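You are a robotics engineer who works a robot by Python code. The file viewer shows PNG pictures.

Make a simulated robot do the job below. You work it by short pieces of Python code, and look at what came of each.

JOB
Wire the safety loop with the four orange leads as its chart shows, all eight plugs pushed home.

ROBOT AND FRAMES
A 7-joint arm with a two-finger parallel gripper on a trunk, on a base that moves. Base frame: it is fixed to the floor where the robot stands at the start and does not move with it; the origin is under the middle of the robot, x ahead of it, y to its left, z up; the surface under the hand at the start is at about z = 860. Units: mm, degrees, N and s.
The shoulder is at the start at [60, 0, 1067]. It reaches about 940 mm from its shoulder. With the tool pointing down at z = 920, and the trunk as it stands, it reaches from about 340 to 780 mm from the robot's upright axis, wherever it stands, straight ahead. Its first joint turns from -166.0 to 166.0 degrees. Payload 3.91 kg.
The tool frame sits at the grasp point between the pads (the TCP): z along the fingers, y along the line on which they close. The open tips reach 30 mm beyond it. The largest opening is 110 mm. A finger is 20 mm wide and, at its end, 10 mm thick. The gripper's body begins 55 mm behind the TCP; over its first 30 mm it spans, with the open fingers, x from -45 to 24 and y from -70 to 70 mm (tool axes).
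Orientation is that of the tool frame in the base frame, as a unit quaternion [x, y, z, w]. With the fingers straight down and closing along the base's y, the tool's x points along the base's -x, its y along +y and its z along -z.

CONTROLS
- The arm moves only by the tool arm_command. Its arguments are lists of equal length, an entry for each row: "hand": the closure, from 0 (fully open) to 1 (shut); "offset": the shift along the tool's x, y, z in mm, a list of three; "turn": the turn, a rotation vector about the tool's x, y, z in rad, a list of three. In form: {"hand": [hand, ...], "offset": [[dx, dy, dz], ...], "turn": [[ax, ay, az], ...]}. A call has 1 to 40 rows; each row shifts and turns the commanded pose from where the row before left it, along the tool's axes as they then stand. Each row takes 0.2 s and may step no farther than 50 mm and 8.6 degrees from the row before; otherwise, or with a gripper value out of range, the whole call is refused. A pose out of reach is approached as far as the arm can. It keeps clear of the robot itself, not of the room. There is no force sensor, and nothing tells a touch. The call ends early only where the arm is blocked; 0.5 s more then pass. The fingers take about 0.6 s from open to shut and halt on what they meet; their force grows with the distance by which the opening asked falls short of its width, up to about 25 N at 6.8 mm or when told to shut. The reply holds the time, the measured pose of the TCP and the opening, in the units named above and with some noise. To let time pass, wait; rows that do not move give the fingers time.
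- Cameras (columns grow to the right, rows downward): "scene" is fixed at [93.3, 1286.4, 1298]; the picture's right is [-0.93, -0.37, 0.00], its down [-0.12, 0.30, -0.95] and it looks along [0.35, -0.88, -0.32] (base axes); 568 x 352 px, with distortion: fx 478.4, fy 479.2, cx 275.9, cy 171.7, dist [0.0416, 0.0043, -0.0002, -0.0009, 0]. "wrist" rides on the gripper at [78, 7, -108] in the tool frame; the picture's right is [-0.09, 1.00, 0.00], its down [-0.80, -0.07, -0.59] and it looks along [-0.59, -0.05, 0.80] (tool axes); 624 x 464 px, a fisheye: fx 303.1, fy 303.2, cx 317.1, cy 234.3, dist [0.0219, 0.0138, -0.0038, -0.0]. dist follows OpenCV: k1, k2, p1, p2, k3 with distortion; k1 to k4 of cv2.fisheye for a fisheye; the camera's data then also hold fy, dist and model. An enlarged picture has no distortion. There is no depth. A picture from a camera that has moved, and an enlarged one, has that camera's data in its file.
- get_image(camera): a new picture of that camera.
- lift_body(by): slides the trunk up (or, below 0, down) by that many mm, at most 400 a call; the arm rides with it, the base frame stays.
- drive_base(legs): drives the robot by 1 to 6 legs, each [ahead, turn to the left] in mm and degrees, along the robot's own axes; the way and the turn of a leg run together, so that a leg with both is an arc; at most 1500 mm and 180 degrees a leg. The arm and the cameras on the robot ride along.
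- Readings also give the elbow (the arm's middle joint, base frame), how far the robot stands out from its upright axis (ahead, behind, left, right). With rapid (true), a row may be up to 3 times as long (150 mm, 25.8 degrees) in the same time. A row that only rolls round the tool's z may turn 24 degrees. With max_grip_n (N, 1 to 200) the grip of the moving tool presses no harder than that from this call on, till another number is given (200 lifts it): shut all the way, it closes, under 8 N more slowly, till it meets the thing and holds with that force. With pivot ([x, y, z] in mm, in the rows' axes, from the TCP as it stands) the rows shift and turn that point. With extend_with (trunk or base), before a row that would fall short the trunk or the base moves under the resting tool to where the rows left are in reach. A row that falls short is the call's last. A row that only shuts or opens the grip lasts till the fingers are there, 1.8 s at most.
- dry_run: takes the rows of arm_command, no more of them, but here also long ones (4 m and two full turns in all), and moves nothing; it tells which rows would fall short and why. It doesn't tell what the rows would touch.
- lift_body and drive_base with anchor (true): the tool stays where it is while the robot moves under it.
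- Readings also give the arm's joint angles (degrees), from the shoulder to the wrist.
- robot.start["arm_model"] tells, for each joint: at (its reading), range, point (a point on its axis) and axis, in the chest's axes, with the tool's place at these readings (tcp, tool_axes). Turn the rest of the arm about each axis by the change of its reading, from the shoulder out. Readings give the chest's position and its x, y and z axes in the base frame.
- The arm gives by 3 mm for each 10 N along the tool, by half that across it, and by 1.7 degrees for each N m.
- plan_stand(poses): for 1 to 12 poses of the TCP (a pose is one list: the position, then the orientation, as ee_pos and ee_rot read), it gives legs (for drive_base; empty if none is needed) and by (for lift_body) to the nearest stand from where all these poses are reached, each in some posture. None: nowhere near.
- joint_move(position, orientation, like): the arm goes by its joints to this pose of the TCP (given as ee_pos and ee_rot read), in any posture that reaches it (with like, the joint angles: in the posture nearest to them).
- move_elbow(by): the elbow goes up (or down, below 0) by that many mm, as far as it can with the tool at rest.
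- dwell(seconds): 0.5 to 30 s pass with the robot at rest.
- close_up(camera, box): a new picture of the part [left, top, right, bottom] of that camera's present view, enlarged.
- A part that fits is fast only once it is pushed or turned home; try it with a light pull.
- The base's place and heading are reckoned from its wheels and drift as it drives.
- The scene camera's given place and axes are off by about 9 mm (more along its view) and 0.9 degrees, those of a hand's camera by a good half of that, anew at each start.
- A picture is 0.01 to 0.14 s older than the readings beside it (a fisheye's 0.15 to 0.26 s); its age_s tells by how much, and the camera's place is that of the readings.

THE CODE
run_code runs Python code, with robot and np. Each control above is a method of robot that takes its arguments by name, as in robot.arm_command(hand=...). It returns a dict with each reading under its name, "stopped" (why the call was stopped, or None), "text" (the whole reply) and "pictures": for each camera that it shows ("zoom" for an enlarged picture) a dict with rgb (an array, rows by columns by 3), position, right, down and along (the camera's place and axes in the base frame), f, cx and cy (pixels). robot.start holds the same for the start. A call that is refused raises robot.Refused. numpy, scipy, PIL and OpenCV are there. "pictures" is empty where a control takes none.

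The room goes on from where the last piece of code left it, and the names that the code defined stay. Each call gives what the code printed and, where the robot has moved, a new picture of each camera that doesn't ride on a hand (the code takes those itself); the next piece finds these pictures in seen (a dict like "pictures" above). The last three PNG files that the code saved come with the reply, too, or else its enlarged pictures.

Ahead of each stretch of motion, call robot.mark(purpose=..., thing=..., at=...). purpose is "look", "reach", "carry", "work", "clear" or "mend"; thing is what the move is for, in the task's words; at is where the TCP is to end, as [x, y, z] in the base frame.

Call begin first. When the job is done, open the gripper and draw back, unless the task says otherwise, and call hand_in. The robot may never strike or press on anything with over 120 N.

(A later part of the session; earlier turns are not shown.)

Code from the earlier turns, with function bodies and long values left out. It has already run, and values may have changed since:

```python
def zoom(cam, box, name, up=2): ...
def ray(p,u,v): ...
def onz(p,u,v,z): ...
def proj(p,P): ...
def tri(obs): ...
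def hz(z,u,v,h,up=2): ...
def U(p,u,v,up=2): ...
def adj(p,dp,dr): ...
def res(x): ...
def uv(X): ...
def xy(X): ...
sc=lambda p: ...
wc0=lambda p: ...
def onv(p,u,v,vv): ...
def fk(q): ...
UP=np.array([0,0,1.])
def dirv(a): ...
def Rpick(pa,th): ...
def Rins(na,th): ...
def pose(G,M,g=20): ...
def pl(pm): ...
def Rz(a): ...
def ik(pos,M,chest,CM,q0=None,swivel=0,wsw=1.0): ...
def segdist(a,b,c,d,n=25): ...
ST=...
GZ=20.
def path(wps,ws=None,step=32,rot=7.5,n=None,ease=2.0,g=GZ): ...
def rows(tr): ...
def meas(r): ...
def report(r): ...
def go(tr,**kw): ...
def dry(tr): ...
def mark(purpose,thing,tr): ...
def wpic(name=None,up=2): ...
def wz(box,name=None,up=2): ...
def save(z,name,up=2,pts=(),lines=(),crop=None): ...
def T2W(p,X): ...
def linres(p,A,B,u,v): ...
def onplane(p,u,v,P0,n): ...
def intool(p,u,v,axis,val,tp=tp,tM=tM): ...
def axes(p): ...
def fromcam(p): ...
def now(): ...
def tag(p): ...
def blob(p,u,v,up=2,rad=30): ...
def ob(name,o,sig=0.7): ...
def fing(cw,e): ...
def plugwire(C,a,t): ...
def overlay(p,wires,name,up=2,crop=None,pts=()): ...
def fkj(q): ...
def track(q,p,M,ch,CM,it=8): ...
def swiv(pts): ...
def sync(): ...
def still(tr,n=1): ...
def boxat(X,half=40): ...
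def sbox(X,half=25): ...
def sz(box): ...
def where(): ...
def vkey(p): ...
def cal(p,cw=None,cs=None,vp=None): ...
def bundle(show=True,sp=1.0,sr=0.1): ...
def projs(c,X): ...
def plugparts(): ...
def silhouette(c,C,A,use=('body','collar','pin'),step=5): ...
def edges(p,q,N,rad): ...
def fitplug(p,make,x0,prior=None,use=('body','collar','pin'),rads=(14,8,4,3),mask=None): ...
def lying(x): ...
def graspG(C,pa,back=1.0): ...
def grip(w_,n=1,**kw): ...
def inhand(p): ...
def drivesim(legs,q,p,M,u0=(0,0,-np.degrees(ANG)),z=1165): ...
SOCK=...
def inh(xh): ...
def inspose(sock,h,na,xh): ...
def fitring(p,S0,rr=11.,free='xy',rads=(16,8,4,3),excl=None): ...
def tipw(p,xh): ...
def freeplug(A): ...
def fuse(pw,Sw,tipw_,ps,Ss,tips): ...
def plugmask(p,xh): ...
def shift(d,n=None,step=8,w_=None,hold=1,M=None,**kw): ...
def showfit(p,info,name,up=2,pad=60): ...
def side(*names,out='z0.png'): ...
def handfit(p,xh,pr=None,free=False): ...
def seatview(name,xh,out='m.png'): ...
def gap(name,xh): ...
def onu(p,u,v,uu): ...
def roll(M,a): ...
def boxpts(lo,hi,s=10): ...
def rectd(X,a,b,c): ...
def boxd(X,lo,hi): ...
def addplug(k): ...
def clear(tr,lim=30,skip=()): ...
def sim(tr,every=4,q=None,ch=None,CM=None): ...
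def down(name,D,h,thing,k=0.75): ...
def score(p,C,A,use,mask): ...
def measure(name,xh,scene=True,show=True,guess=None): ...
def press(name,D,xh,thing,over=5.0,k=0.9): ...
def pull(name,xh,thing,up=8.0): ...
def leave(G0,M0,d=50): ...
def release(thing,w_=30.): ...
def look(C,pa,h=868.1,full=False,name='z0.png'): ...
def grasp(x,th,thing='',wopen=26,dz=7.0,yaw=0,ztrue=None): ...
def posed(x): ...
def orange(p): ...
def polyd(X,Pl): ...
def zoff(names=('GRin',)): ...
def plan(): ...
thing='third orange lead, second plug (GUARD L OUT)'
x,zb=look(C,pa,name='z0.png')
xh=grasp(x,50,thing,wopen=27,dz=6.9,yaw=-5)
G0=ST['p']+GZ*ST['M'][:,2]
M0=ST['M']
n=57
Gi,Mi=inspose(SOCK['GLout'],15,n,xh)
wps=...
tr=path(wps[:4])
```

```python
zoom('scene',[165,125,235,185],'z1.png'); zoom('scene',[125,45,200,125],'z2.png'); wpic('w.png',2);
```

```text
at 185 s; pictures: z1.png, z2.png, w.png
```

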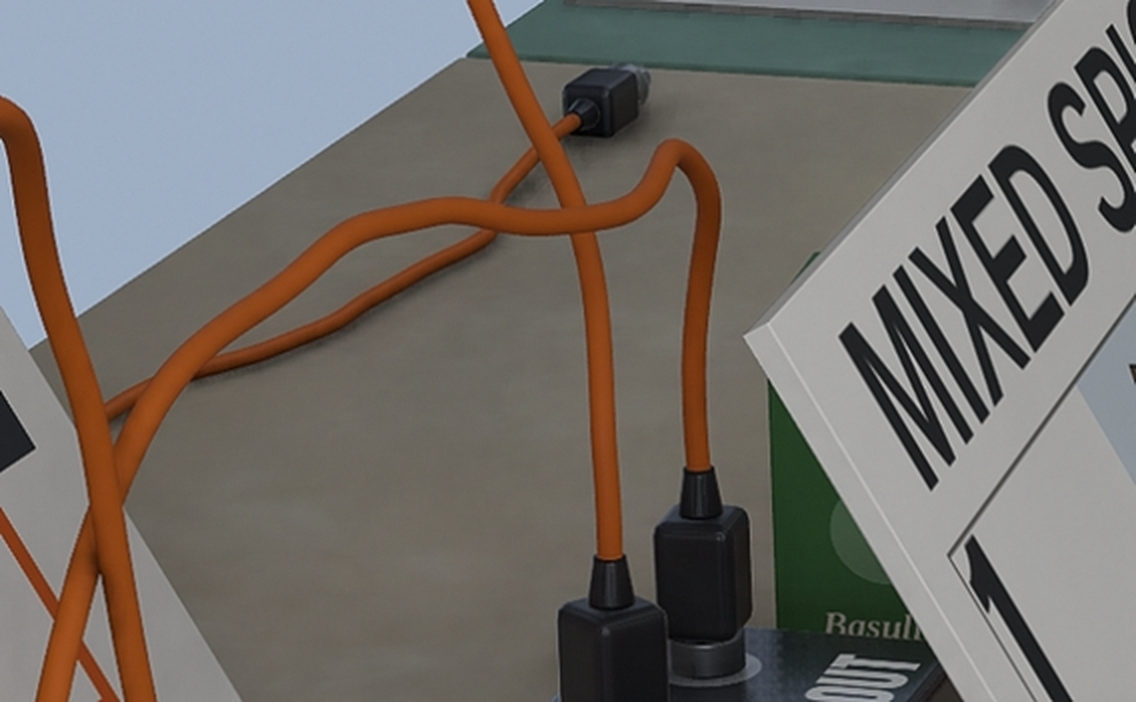

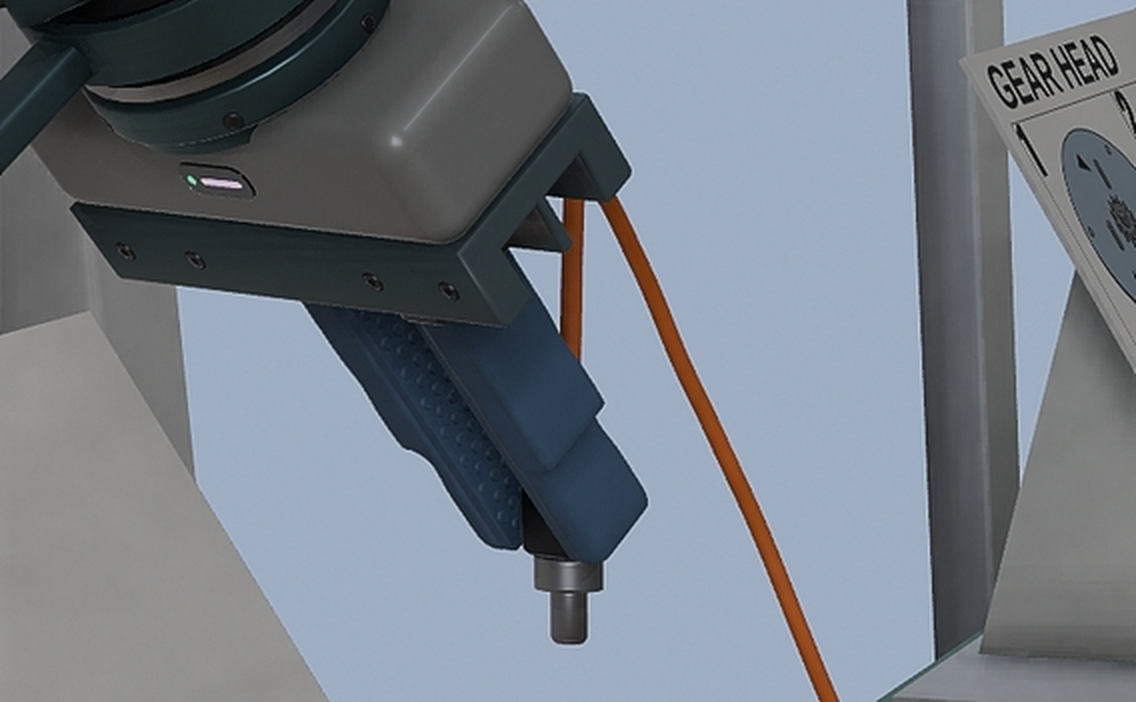

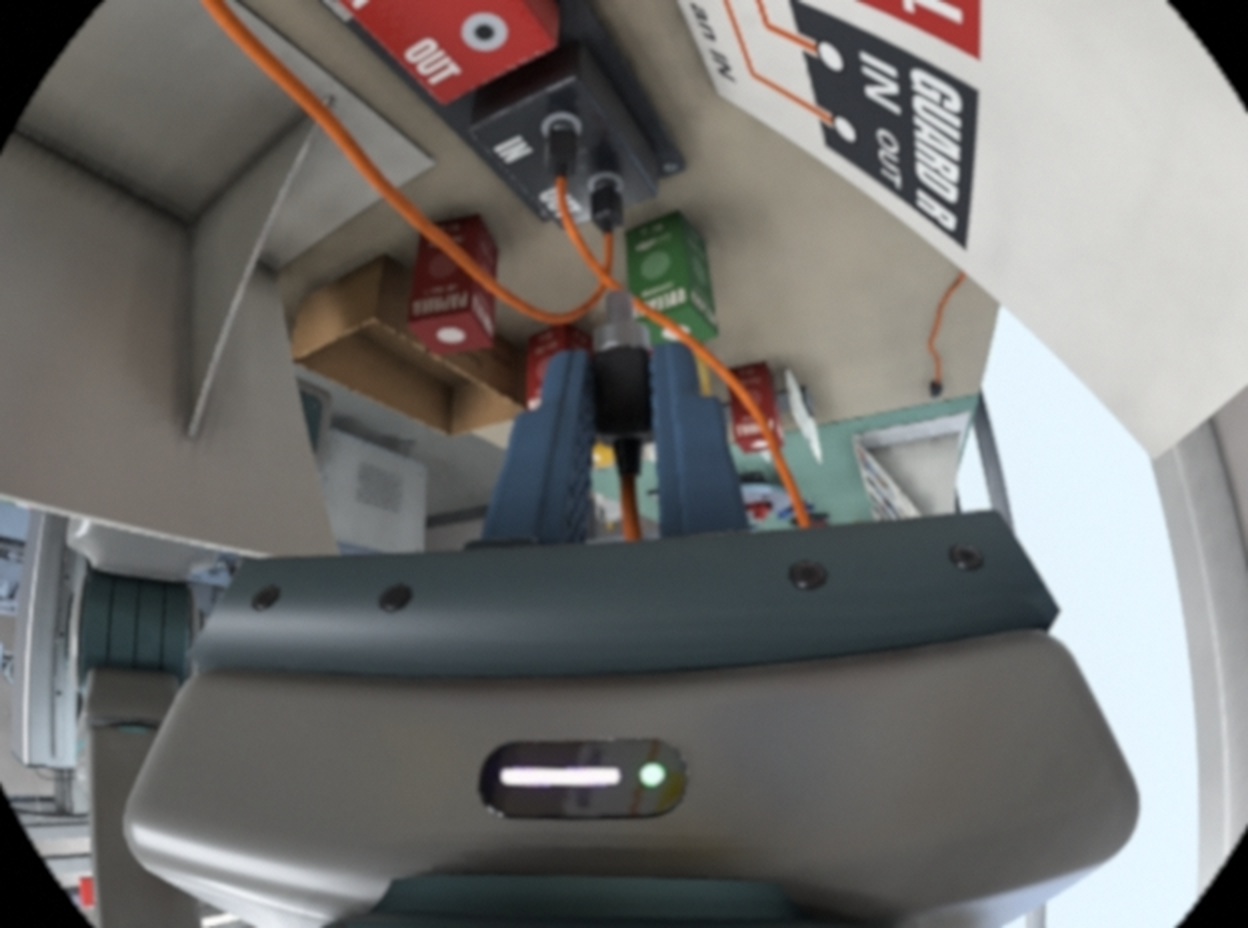

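```python
sync(); tr=path(wps[4:],step=24); print(len(tr)); clear(tr,30)
mark('carry',thing,tr); go(still(tr,2)); where()
D,xh,A=measure('GLout',xh,guess=np.zeros(3)); zoom('scene',[70,60,290,280],'z1.png');
```

```text
10
clearance {'body-arch1': (21, 9), 'body-arch2': (-1, 7), 'cam-loop': (27, 6), 'flange-arch2': (26, 9), 'fing-arch2': (27, 9)}
t 187.1 stop None G(uv) [688.8 389.6 957.2] err(uv) [0.2 0.  1.4] rot err [0.0, 0.13, 0.25] w 15.0 q [-22.9, 51.6, -1.1, 88.0, -22.2, 75.9, 156.3] chest [ 171.1  302.8 1166. ] elbow [ 532.6  422.7 1370. ]
cam-G [687.1, 389.1, 956.38] err [-1.41, -0.47, 0.62] rot err [0.01, 0.22, 0.16]
hand [-3.43, 0.13, 25.82, 49.58, 0.13, 0.0] axis [-0.3, 0.1] D wrist [-1.03, -1.32, 15.29] by size [-0.88, -1.12, 15.46] rms 0.27 0.01
fused [-1.19, -1.53, 15.07] t0 -0.8 t -0.4 res 0.4 rms 0.26
at 187 s; pictures: scene, m.png, z1.png
```

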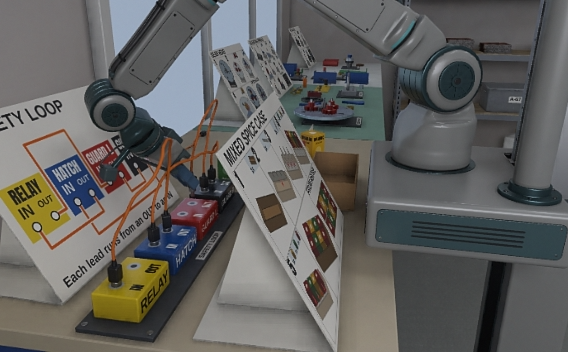

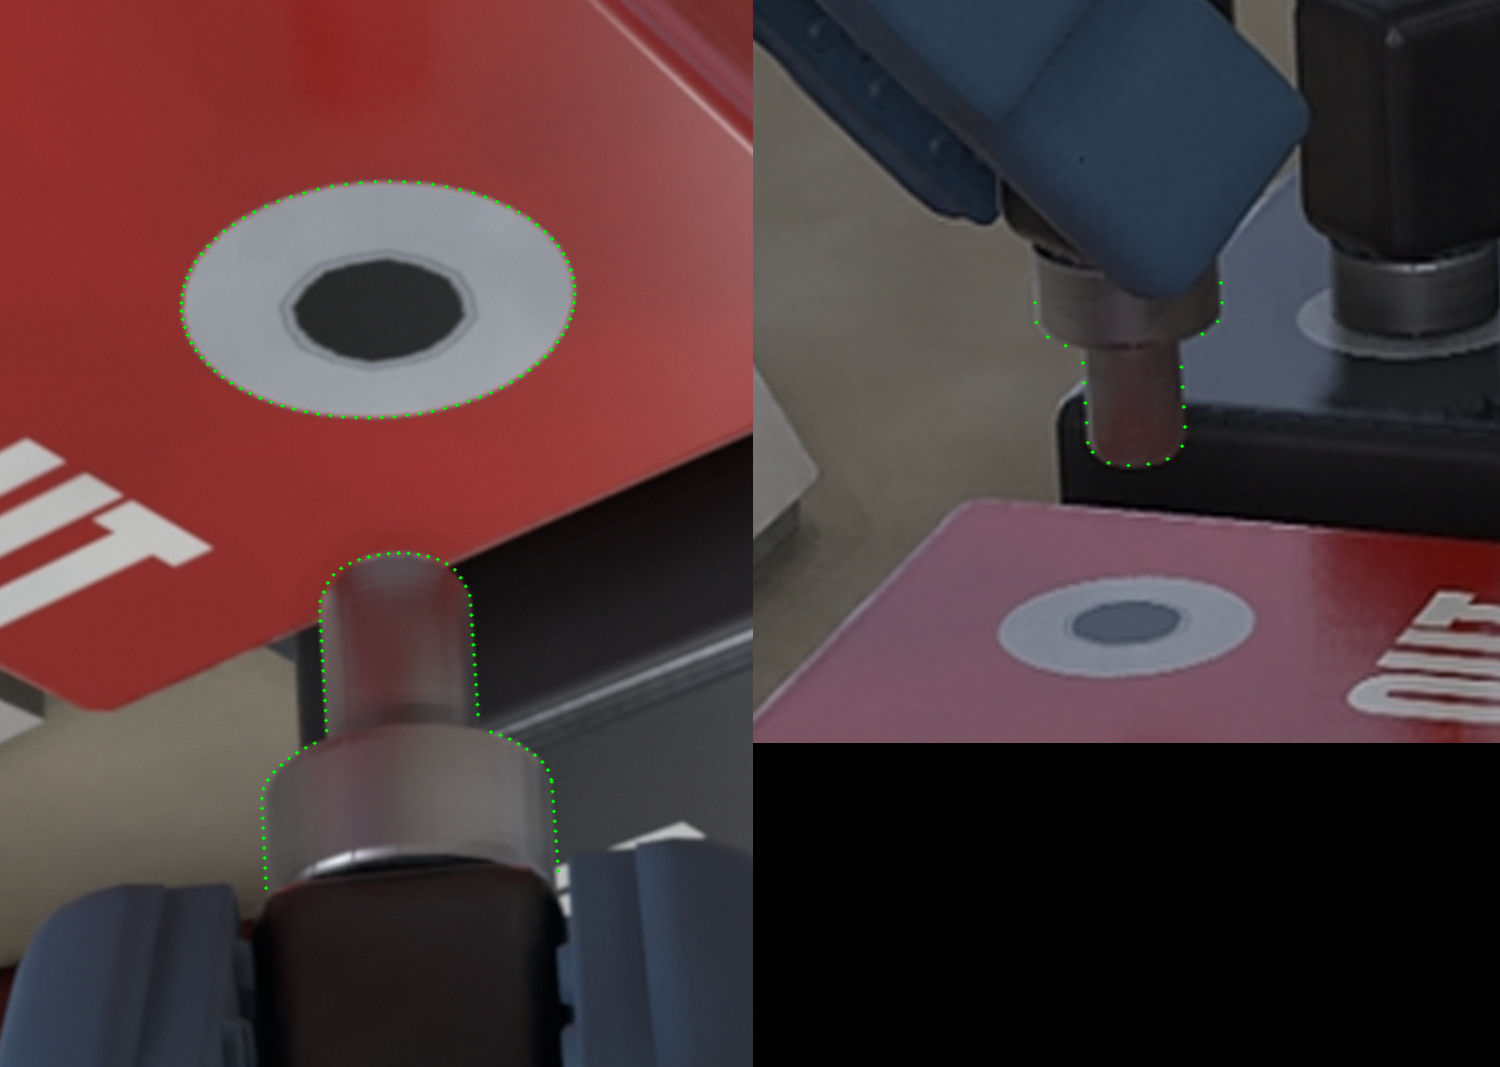

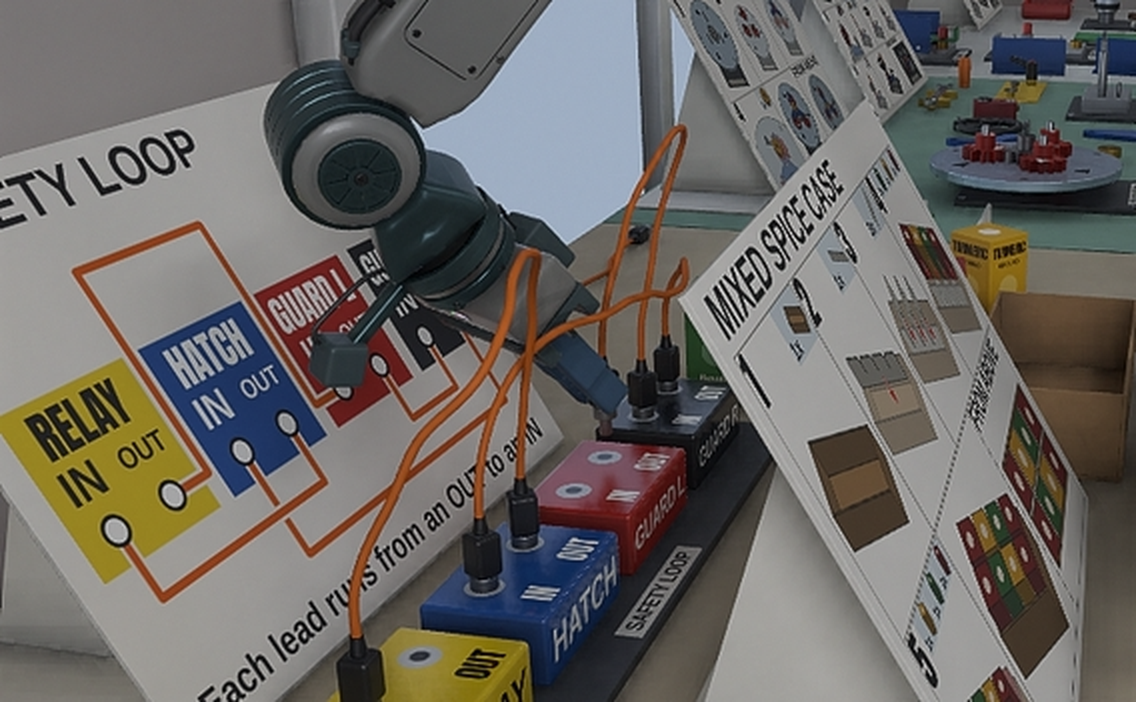

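```python
down('GLout',D,2.5,thing,k=.85)
D,xh,A=measure('GLout',xh)
```

```text
t 188.6 stop None G(uv) [689.  391.5 945.4] err(uv) [0.8 1.1 1.6] rot err [-0.01, -0.09, 0.09] w 15.0 q [-23.1, 53.0, -1.2, 87.8, -22.1, 74.9, 156.7] chest [ 171.1  302.9 1166. ] elbow [ 535.7  426.3 1363.2]
cam-G [687.66, 391.34, 944.15] err [-0.51, 0.96, 0.35] rot err [-0.05, -0.15, 0.08]
hand [-3.41, 0.12, 25.85, 49.58, 0.15, 0.0] axis [-0.2, 0.0] D wrist [-1.43, -0.43, 3.03] by size [-1.17, -0.07, 3.3] rms 0.43 0.23
fused [-1.53, -0.57, 2.96] t0 -0.5 t -0.1 res 0.3 rms 0.31
at 189 s; pictures: scene, m.png
```

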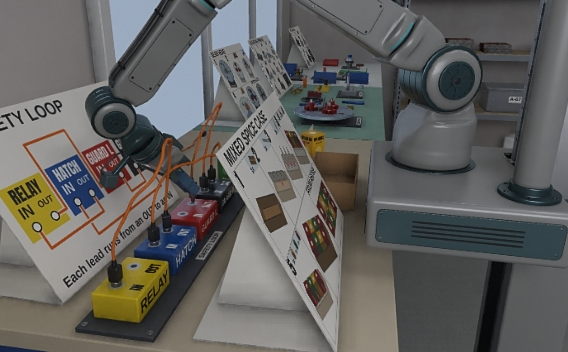

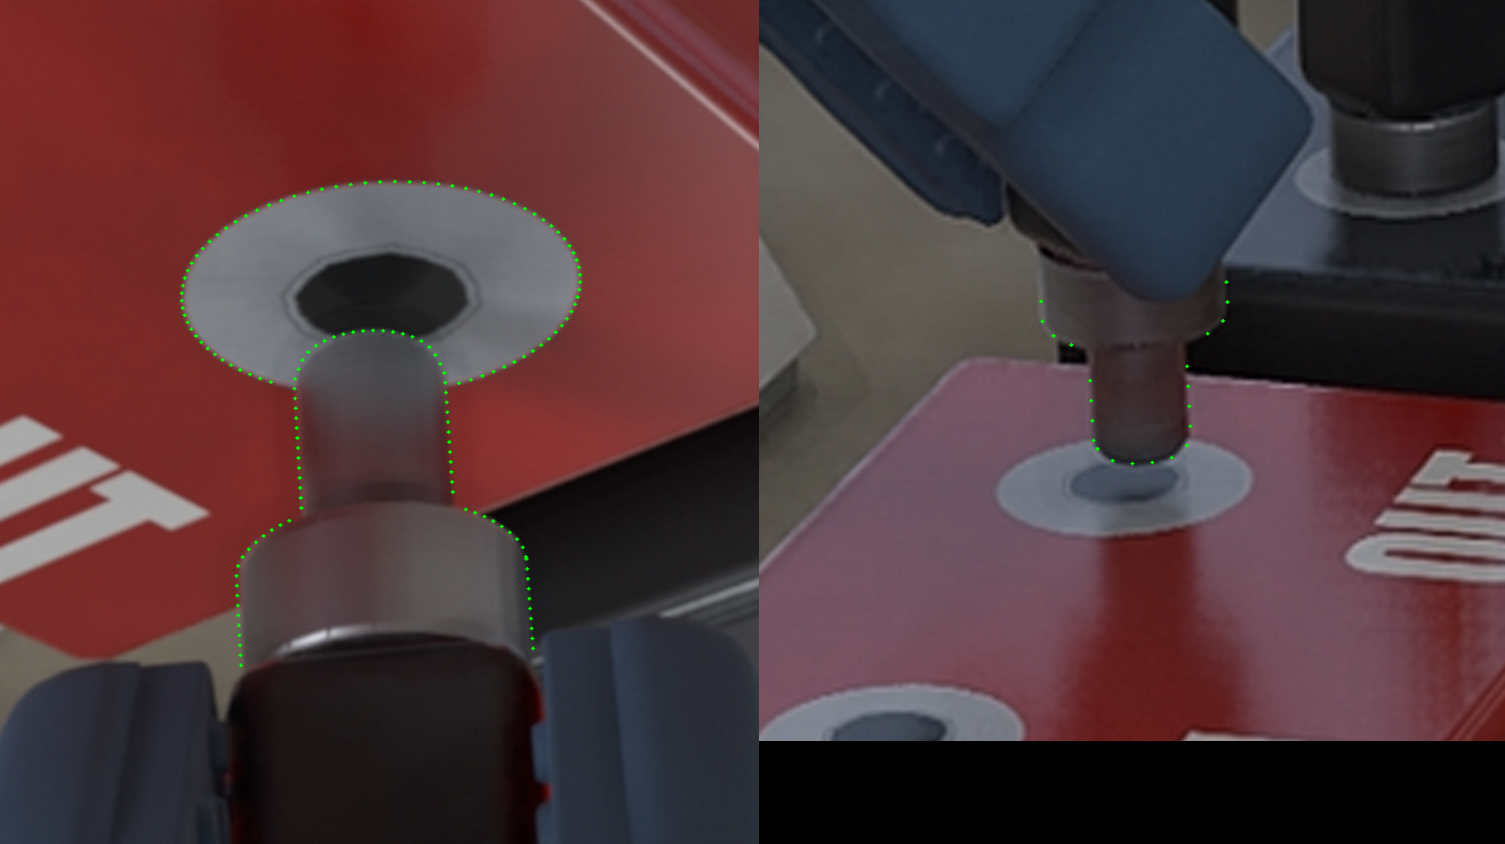

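```python
r_=press('GLout',D,xh,thing,k=1.0)
```

```text
t 190.5 stop None G(uv) [690.  391.6 929.2] err(uv) [ 0.9 -0.2  4.7] rot err [-0.47, 0.24, -0.07] w 15.0 q [-23.5, 55.2, -1.6, 86.4, -22.1, 74.6, 157.1] chest [ 169.5  302.3 1163.4] elbow [ 539.   431.1 1349.7]
cam-G [689.08, 391.42, 929.24] err [-0.01, -0.38, 4.7] rot err [-0.43, 0.36, -0.05]
at 191 s; pictures: scene, m.png
```

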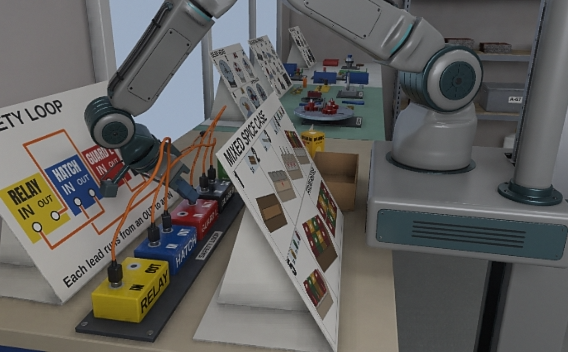

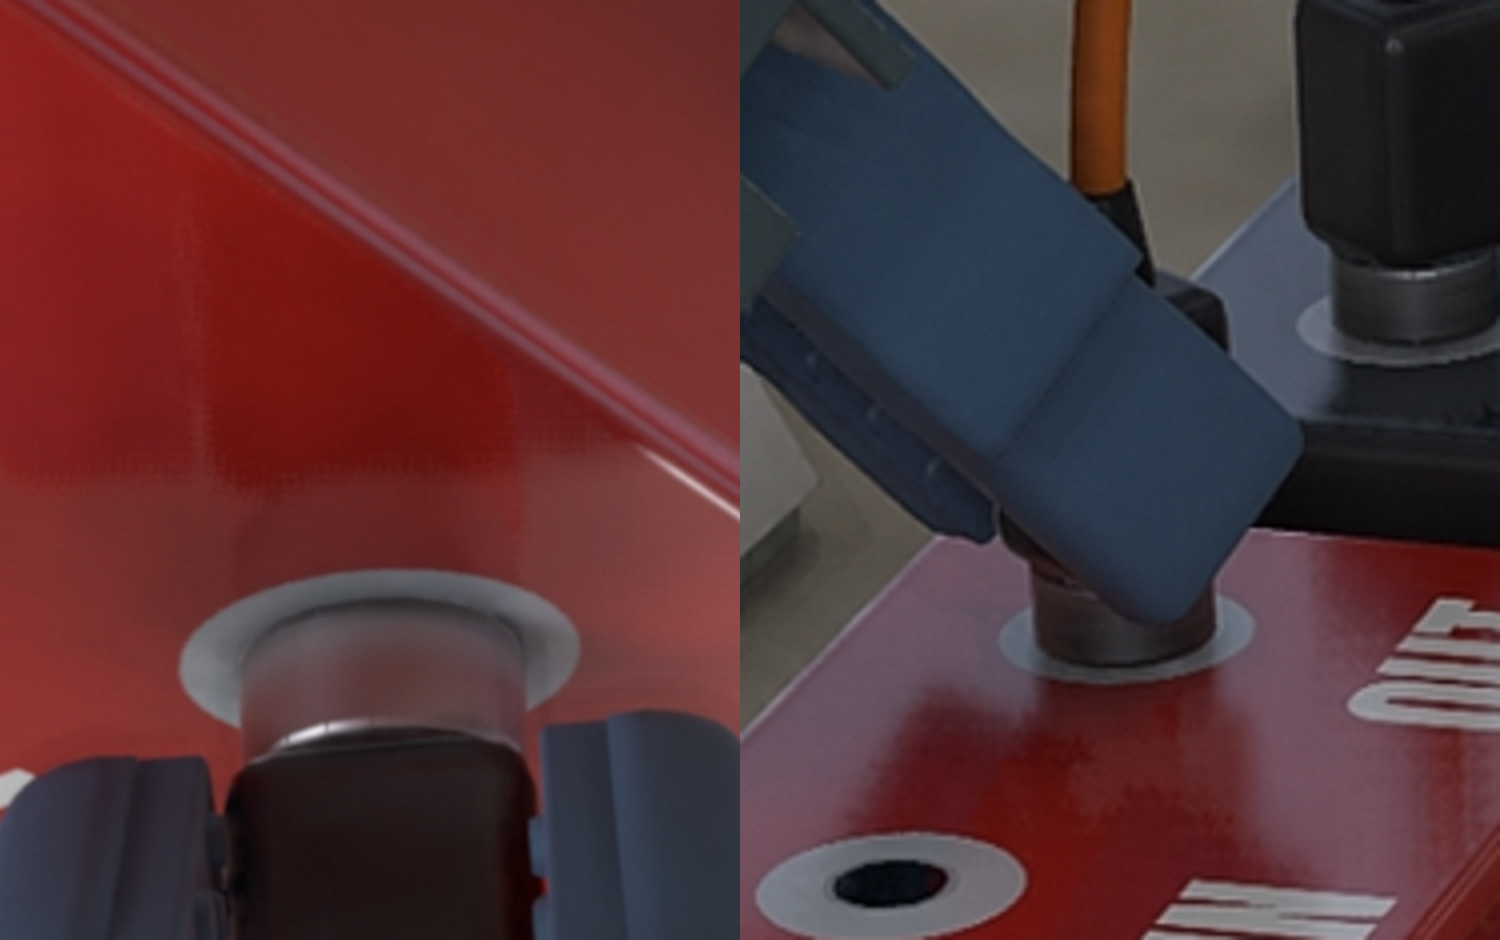

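```python
r_=pull('GLout',xh,thing,8.0)
zoom('scene',[70,60,290,280],'z1.png');
```

```text
t 191.6 stop None G(uv) [690.  391.3 929.3] err(uv) [ 0.9 -0.7 -3.1] rot err [0.29, 0.28, -0.1] w 15.0 q [-22.4, 54.8, -0.2, 87.0, -22.8, 74.2, 157.5] chest [ 172.1  302.7 1164.7] elbow [ 543.2  423.9 1351.4]
cam-G [688.94, 392.32, 930.6] err [-0.16, 0.34, -1.81] rot err [0.22, 0.26, -0.09]
at 192 s; pictures: scene, m.png, z1.png
```

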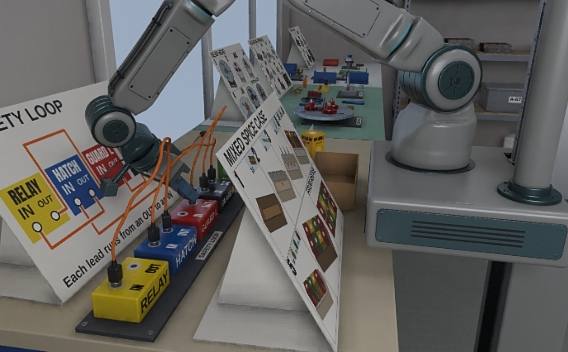

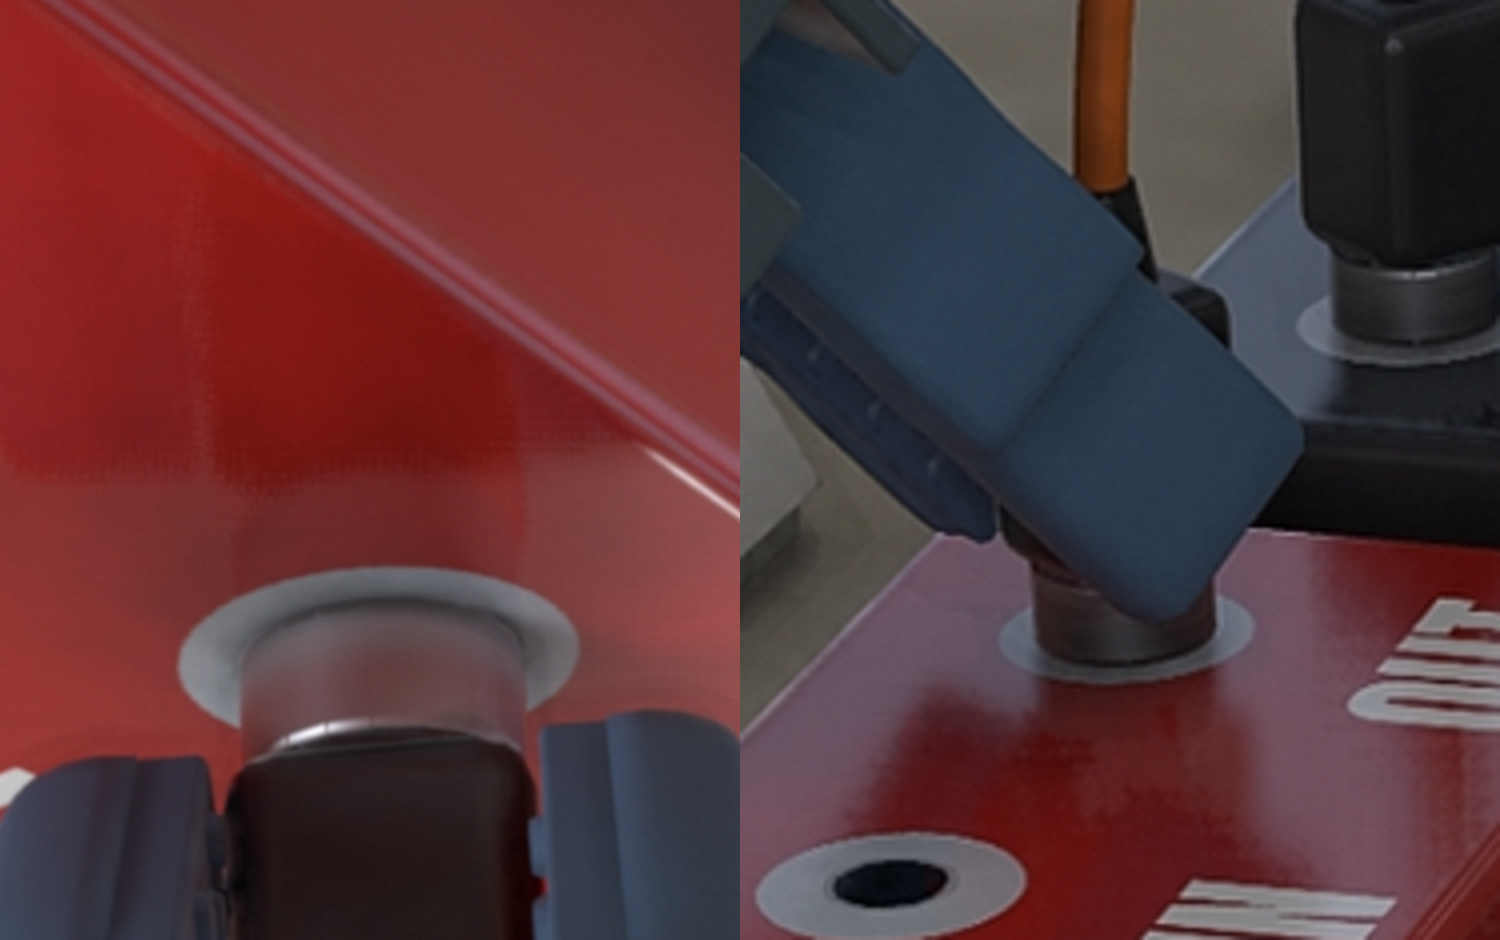

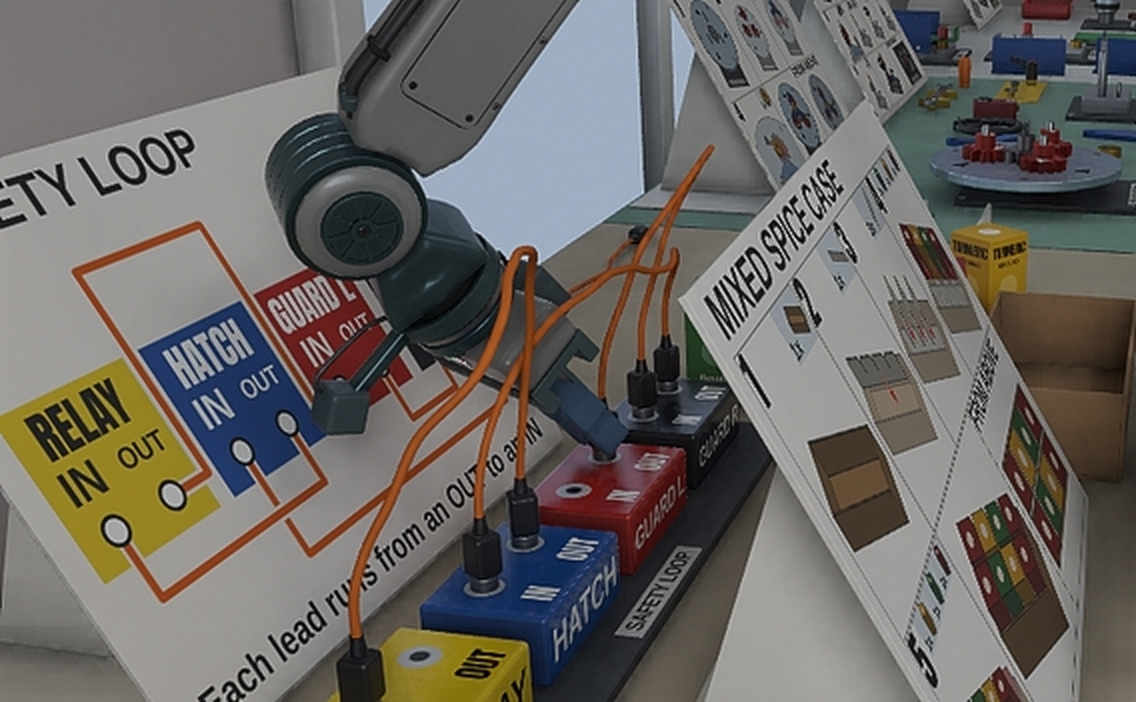

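```python
addplug('GLout')
C=xy([914,161.3,868.1]); pa=87; Gt=graspG(C,pa)
sync(); G0=ST['p']+GZ*ST['M'][:,2]; M0=ST['M']
def planC(th,yw,end=None):
    Mp=Rpick(pa+yw,th)
    wps=[(G0+34*dirv(57)+UP*30,M0),(xy([750,392,1040]),Rins(66,56)),(xy([795,260,1075]),Rins(78,82)),(xy([875,165,1000]),Rpick(pa+yw,28)),(Gt+xy([-2,-10,27]),Mp)]
    if end: wps.append((Gt,Mp))
    tr=path(wps); return [(p_,M_,30.) for p_,M_,_ in tr]
for th,yw in ((45,0),(45,-6),(45,-10),(48,-10),(50,-12)):
    print('--',th,yw); tr=planC(th,yw,True); q=sim(tr,100); dry(tr)
clear(planC(45,-8),35)
for th in (45,48):
  for n in (54,58,62):
    xh0=np.array([-4.0,0.05,25,th-.3,0,0]); Gi,Mi=inspose(SOCK['GLin'],-12,n,xh0)
    t_=[(Gi-GZ*Mi[:,2],Mi,15.)]
    print(th,n); clear(t_,30)
```

```text
-- 45 0
0 G [693. 401. 936.] q [-23.  55.   0.  86. -22.  76. 158.] e 0.0 d 587 sw 0 elb [ 540.  427. 1353.] wr [ 773.  523. 1107.]
20 G [914. 160. 875.] q [26. 95. 31. 11. 10. 90. 67.] e 11.8 d 734 sw 32 elb [ 575.  144. 1107.] wr [ 892.    5. 1042.]
limit margin [133.  23. 116.   9. 139.  22.  14.] max e 13.0 max step 22.0 arm axis to {'upper-spice': (91, 20), 'fore-loop': (122, 1), 'fore-spice': (123, 20), 'fore-green': (130, 20), 'fore-spices': (136, 20)}
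21 rows: would fall short: row 19 (row 19: the arm is stretched; short by 25.0 mm and 2.0 degrees; no clear posture reaches the last pose from here; it does with the base 100.0 mm ahead and 0.0 to the left; it does with the tool turned by [3.0, -21.0, -21.0] degrees about the base axes; with extend_with the robot looks for a place from which the rows are in reach)
-- 45 -6
0 G [693. 401. 937.] q [-23.  55.   0.  86. -22.  76. 158.] e 0.0 d 587 sw 0 elb [ 540.  427. 1353.] wr [ 773.  523. 1108.]
19 G [914. 160. 875.] q [28. 94. 31. 16. 12. 85. 70.] e 0.0 d 733 sw 31 elb [ 573.  139. 1109.] wr [ 889.    3. 1034.]
limit margin [131.  24. 116.  14. 138.  30.  14.] max e 0.0 max step 13.0 arm axis to {'upper-spice': (95, 19), 'fore-loop': (122, 1), 'fore-spice': (127, 19), 'fore-green': (128, 19), 'fore-spices': (134, 19)}
20 rows: every row is in reach
-- 45 -10
0 G [693. 401. 937.] q [-23.  55.   0.  86. -22.  76. 158.] e 0.0 d 587 sw 0 elb [ 540.  427. 1353.] wr [ 773.  523. 1108.]
19 G [914. 160. 875.] q [32. 87. 31. 32. 13. 75. 71.] e 0.0 d 723 sw 31 elb [ 564.  113. 1150.] wr [ 878.    5. 1034.]
limit margin [130.  31. 116.  30. 138.  32.  14.] max e 0.0 max step 10.0 arm axis to {'upper-spice': (124, 19), 'fore-loop': (122, 1), 'fore-green': (149, 19)}
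20 rows: every row is in reach
-- 48 -10
0 G [693. 401. 937.] q [-23.  55.   0.  86. -22.  76. 158.] e 0.0 d 587 sw 0 elb [ 540.  427. 1353.] wr [ 773.  523. 1108.]
19 G [914. 160. 875.] q [32. 89. 32. 29. 14. 77. 70.] e 0.0 d 726 sw 33 elb [ 563.  113. 1137.] wr [ 876.   -3. 1026.]
limit margin [129.  29. 115.  27. 138.  32.  14.] max e 0.0 max step 10.0 arm axis to {'upper-spice': (121, 19), 'fore-loop': (122, 1), 'fore-green': (141, 19), 'fore-spices': (143, 19)}
20 rows: every row is in reach
-- 50 -12
0 G [693. 401. 936.] q [-23.  55.   0.  86. -22.  76. 158.] e 0.0 d 587 sw 0 elb [ 540.  427. 1353.] wr [ 773.  523. 1107.]
20 G [914. 160. 875.] q [33. 89. 33. 32. 16. 75. 70.] e 0.0 d 722 sw 34 elb [ 558.  105. 1142.] wr [ 869.   -6. 1020.]
limit margin [128.  29. 114.  30. 139.  32.  14.] max e 0.0 max step 10.0 arm axis to {'upper-spice': (129, 20), 'fore-loop': (122, 1), 'fore-green': (142, 20), 'fore-spices': (141, 20)}
21 rows: every row is in reach
clearance {'body-pHout': (28, 0), 'body-arch1': (9, 1), 'body-arch2': (0, 1), 'cam-loop': (23, 1), 'flange-arch1': (33, 0), 'flange-arch2': (24, 0), 'fing-boxes': (14, 0), 'fing-table': (28, 18), 'fing-arch2': (30, 3), 'fing-pGLout': (2, 0)}
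45 54
clearance {'body-pHout': (13, 0), 'body-arch1': (0, 0), 'body-pHin': (20, 0), 'body-arch2': (0, 0), 'cam-loop': (9, 0), 'flange-arch1': (21, 0), 'flange-arch2': (28, 0), 'fing-boxes': (5, 0), 'fing-pHout': (11, 0), 'fing-arch1': (19, 0), 'fing-pGLout': (24, 0)}
45 58
clearance {'body-pHout': (12, 0), 'body-arch1': (1, 0), 'body-pHin': (21, 0), 'body-arch2': (-2, 0), 'cam-loop': (17, 0), 'flange-arch1': (14, 0), 'flange-arch2': (22, 0), 'wrist-arch1': (29, 0), 'fing-boxes': (5, 0), 'fing-pHout': (10, 0), 'fing-arch1': (15, 0), 'fing-pGLout': (25, 0)}
45 62
clearance {'body-pHout': (12, 0), 'body-arch1': (0, 0), 'body-pHin': (21, 0), 'body-arch2': (-1, 0), 'cam-loop': (26, 0), 'flange-arch1': (9, 0), 'flange-arch2': (16, 0), 'wrist-arch1': (21, 0), 'fing-boxes': (5, 0), 'fing-pHout': (10, 0), 'fing-arch1': (10, 0), 'fing-pGLout': (26, 0)}
48 54
clearance {'body-pHout': (17, 0), 'body-arch1': (-1, 0), 'body-pHin': (24, 0), 'body-arch2': (0, 0), 'cam-loop': (14, 0), 'flange-arch1': (17, 0), 'flange-arch2': (25, 0), 'fing-boxes': (6, 0), 'fing-pHout': (13, 0), 'fing-arch1': (19, 0), 'fing-pGLout': (24, 0)}
48 58
clearance {'body-pHout': (16, 0), 'body-arch1': (2, 0), 'body-pHin': (24, 0), 'body-arch2': (-1, 0), 'cam-loop': (23, 0), 'flange-arch1': (10, 0), 'flange-arch2': (19, 0), 'wrist-arch1': (25, 0), 'fing-boxes': (6, 0), 'fing-pHout': (13, 0), 'fing-arch1': (15, 0), 'fing-pGLout': (25, 0)}
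48 62
clearance {'body-pHout': (16, 0), 'body-arch1': (0, 0), 'body-pHin': (25, 0), 'body-arch2': (1, 0), 'flange-arch1': (4, 0), 'flange-arch2': (13, 0), 'wrist-arch1': (16, 0), 'fing-boxes': (6, 0), 'fing-pHout': (12, 0), 'fing-arch1': (11, 0), 'fing-pGLout': (26, 0)}
at 192 s; pictures: scene
```

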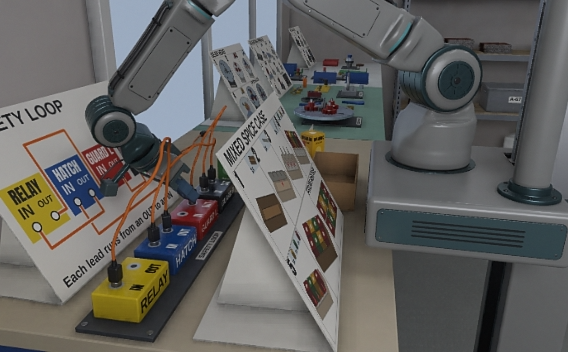

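```python
th,yw=47,-9
tr=planC(th,yw,True); sim(tr,100)
release(thing,30.)
tr=planC(th,yw)
# slower, for the way out between the cables
Mp=Rpick(pa+yw,th)
wps=[(G0+34*dirv(57)+UP*30,M0),(xy([752,388,1040]),Rins(64,55)),(xy([795,260,1075]),Rins(78,82)),(xy([872,165,1000]),Rpick(pa+yw,28)),(Gt+xy([-2,-10,27]),Mp)]
tr=[(p_,M_,30.) for p_,M_,_ in path(wps,step=27,rot=6.5,ease=2.5)]; print(len(tr)); clear(tr,30)
thing='fourth orange lead, first plug (GUARD L IN)'
mark('reach',thing,tr); go(still(tr,2)); where()
x,zb=look(C,pa,name='z0.png'); wpic('w.png',2); zoom('scene',[70,60,290,280],'z1.png');
```

```text
0 G [693. 401. 937.] q [-23.  55.   0.  86. -22.  76. 158.] e 0.0 d 587 sw 0 elb [ 540.  427. 1353.] wr [ 773.  523. 1108.]
19 G [914. 160. 875.] q [31. 90. 31. 27. 14. 78. 70.] e 0.0 d 728 sw 32 elb [ 565.  118. 1134.] wr [ 880.   -1. 1029.]
limit margin [130.  28. 116.  25. 138.  32.  14.] max e 0.0 max step 11.0 arm axis to {'upper-spice': (116, 19), 'fore-loop': (122, 1), 'fore-spice': (146, 19), 'fore-green': (140, 19), 'fore-spices': (143, 19)}
t 192.4 stop None G(uv) [691.8 391.8 933.6] err(uv) [ 3.  -0.6  3. ] rot err [0.02, 0.03, -0.55] w 30.0 q [-22.3, 54.7, -0.2, 86.5, -22.5, 74.8, 157.5] chest [ 171.7  302.7 1164.9] elbow [ 541.8  420.7 1354.3]
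23
clearance {'body-pHout': (27, 0), 'body-arch1': (8, 1), 'body-arch2': (-1, 1), 'cam-loop': (23, 1), 'flange-arch2': (23, 0), 'fing-boxes': (13, 0), 'fing-table': (28, 22), 'fing-pGLout': (0, 0)}
t 197.6 stop None G(uv) [912.8 148.9 905.6] err(uv) [ 0.9 -1.3  3.3] rot err [-0.19, 0.31, -0.02] w 30.0 q [31.7, 86.4, 29.8, 28.4, 15.3, 80.0, 70.9] chest [ 172.1  303.1 1163.4] elbow [ 564.3  113.1 1154.7]
cam-G [911.37, 149.02, 904.93] err [-0.57, -1.19, 2.62] rot err [-0.33, 0.21, -0.16]
plug [914.5 159.7 868.1  87.6] 0.37676198619456924
at 198 s; pictures: scene, z0.png, w.png, z1.png
```

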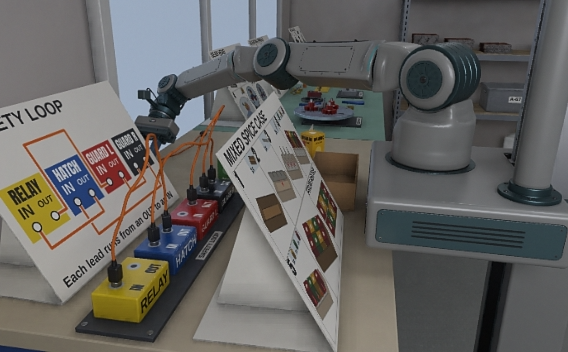

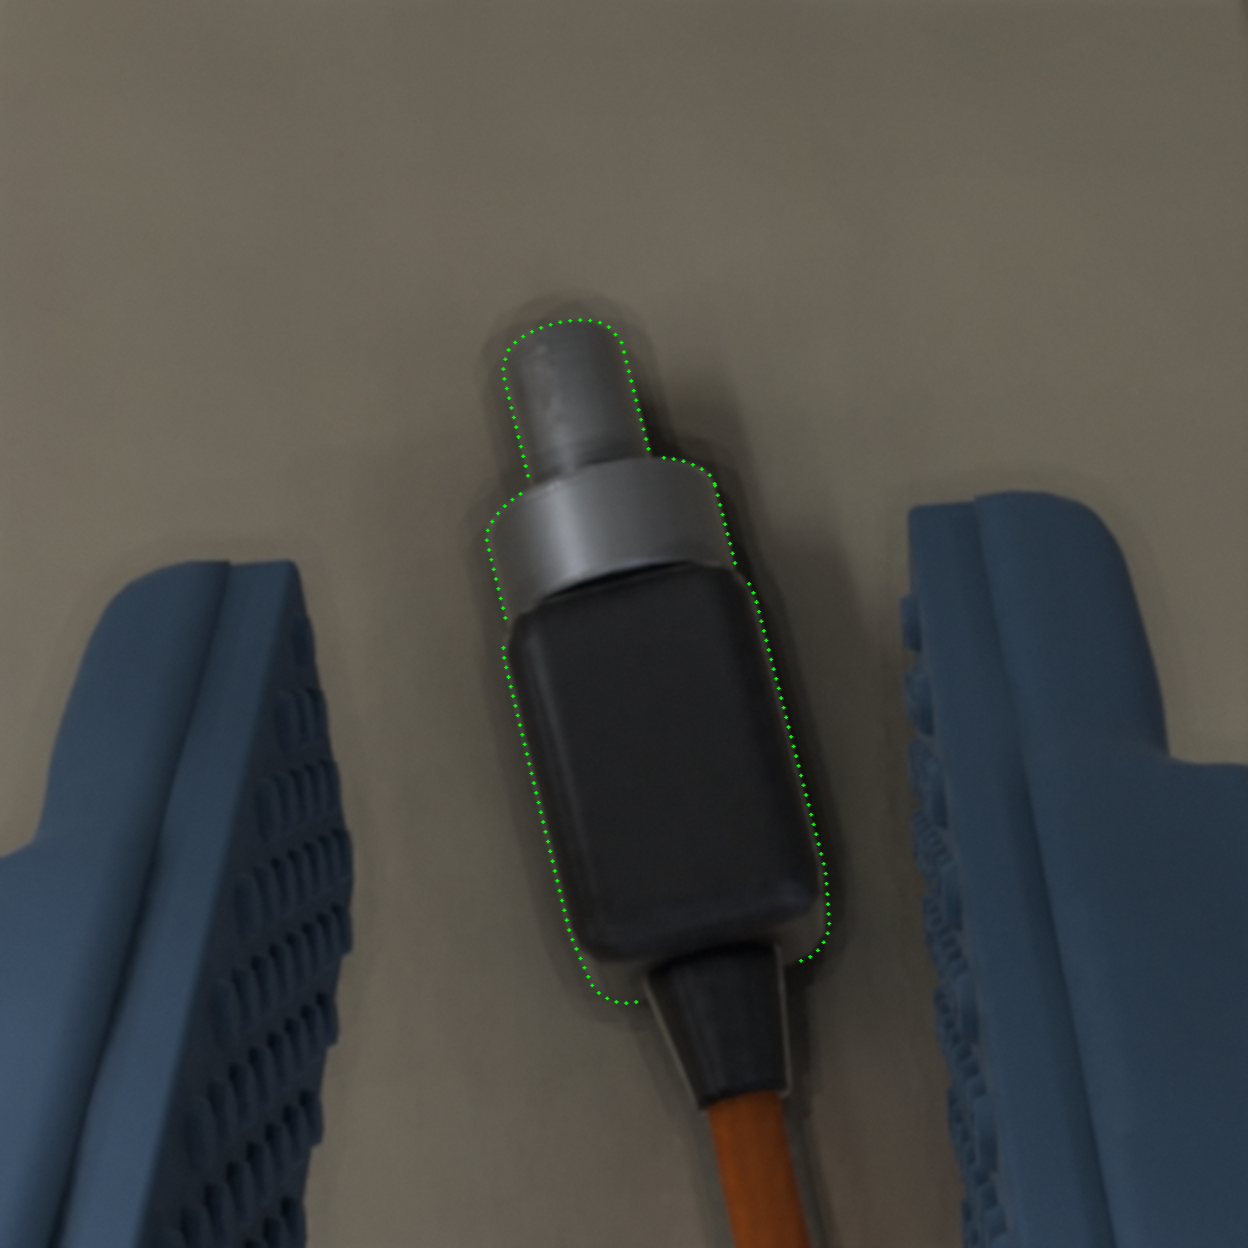

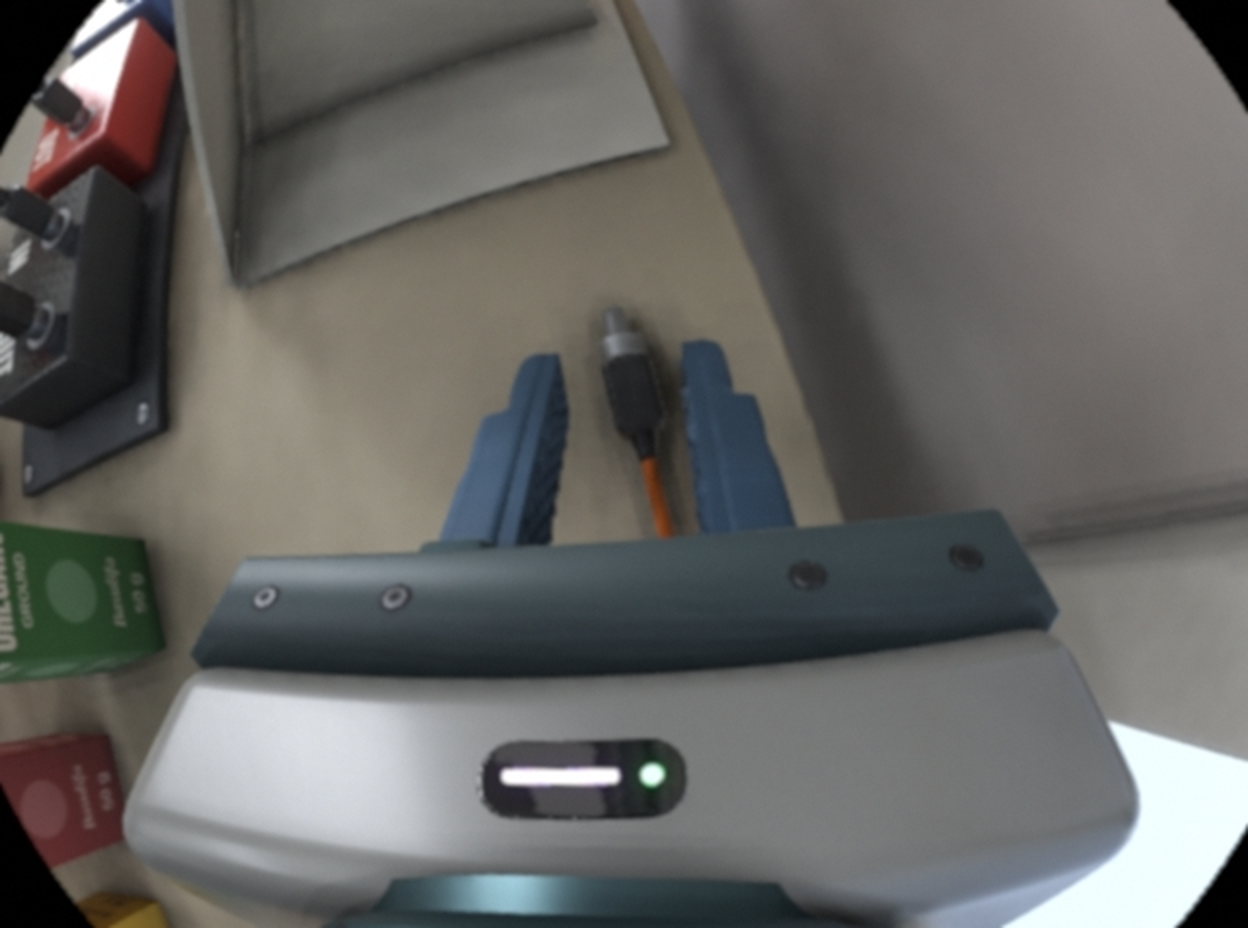

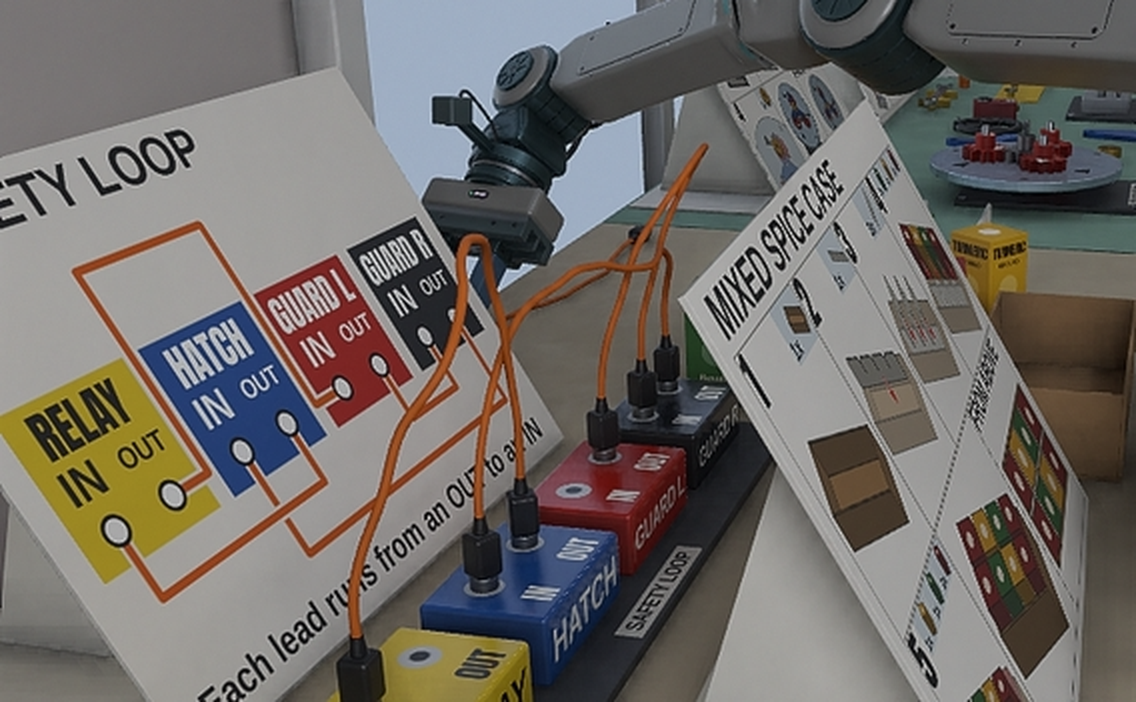

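```python
now(); c=cal(ST['pic']); print('wall foot',uv(hz(c,1040,543,0)),uv(hz(c,1240,500,0)),'table edge',uv(hz(c,790,360,860)))
sync(); Gt_=xy(x[:3])-1.5*dirv(x[3])+UP*6.8
t_=path([(Gt_,Rpick(x[3]-9,47))],step=10); sim(t_,100); dry(t_)
if uv(hz(c,1040,543,0))[0]>1010:
    xh=grasp(x,47,thing,wopen=28,dz=6.8,yaw=-9)
```

```text
wall foot [1596.1  -58.5    0. ] [2216.2 -168.8    0. ] table edge [968.  160.3 860. ]
0 G [912. 150. 903.] q [32. 86. 30. 30. 15. 79. 70.] e 0.0 d 725 sw 30 elb [ 562.  111. 1157.] wr [ 878.  -10. 1057.]
5 G [914. 158. 875.] q [30. 91. 30. 23. 15. 81. 70.] e 0.0 d 731 sw 30 elb [ 568.  125. 1122.] wr [ 882.   -3. 1028.]
limit margin [132.  27. 117.  21. 149.  34. 102.] max e 0.0 max step 2.0 arm axis to {'upper-spice': (109, 5), 'fore-spice': (139, 5), 'fore-green': (134, 5), 'fore-spices': (138, 5)}
6 rows: every row is in reach
t 199.7 stop None G(uv) [914.8 158.8 874.3] err(uv) [ 0.3  0.5 -0.7] rot err [0.38, -0.34, -0.24] w 15.2 q [29.7, 91.4, 29.9, 22.4, 15.5, 81.0, 69.7] chest [ 172.1  303.1 1163.4] elbow [ 568.2  125.4 1118.9]
cam-G [914.94, 159.14, 873.84] err [0.39, 0.88, -1.17] rot err [0.37, -0.31, -0.24]
expected [-3.83, -0.02, 24.79] in hand [-3.34, 0.07, 25.31, 47.12, 0.97, 0.0] 0.4757820130160746
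at 200 s; pictures: scene, g.png
```

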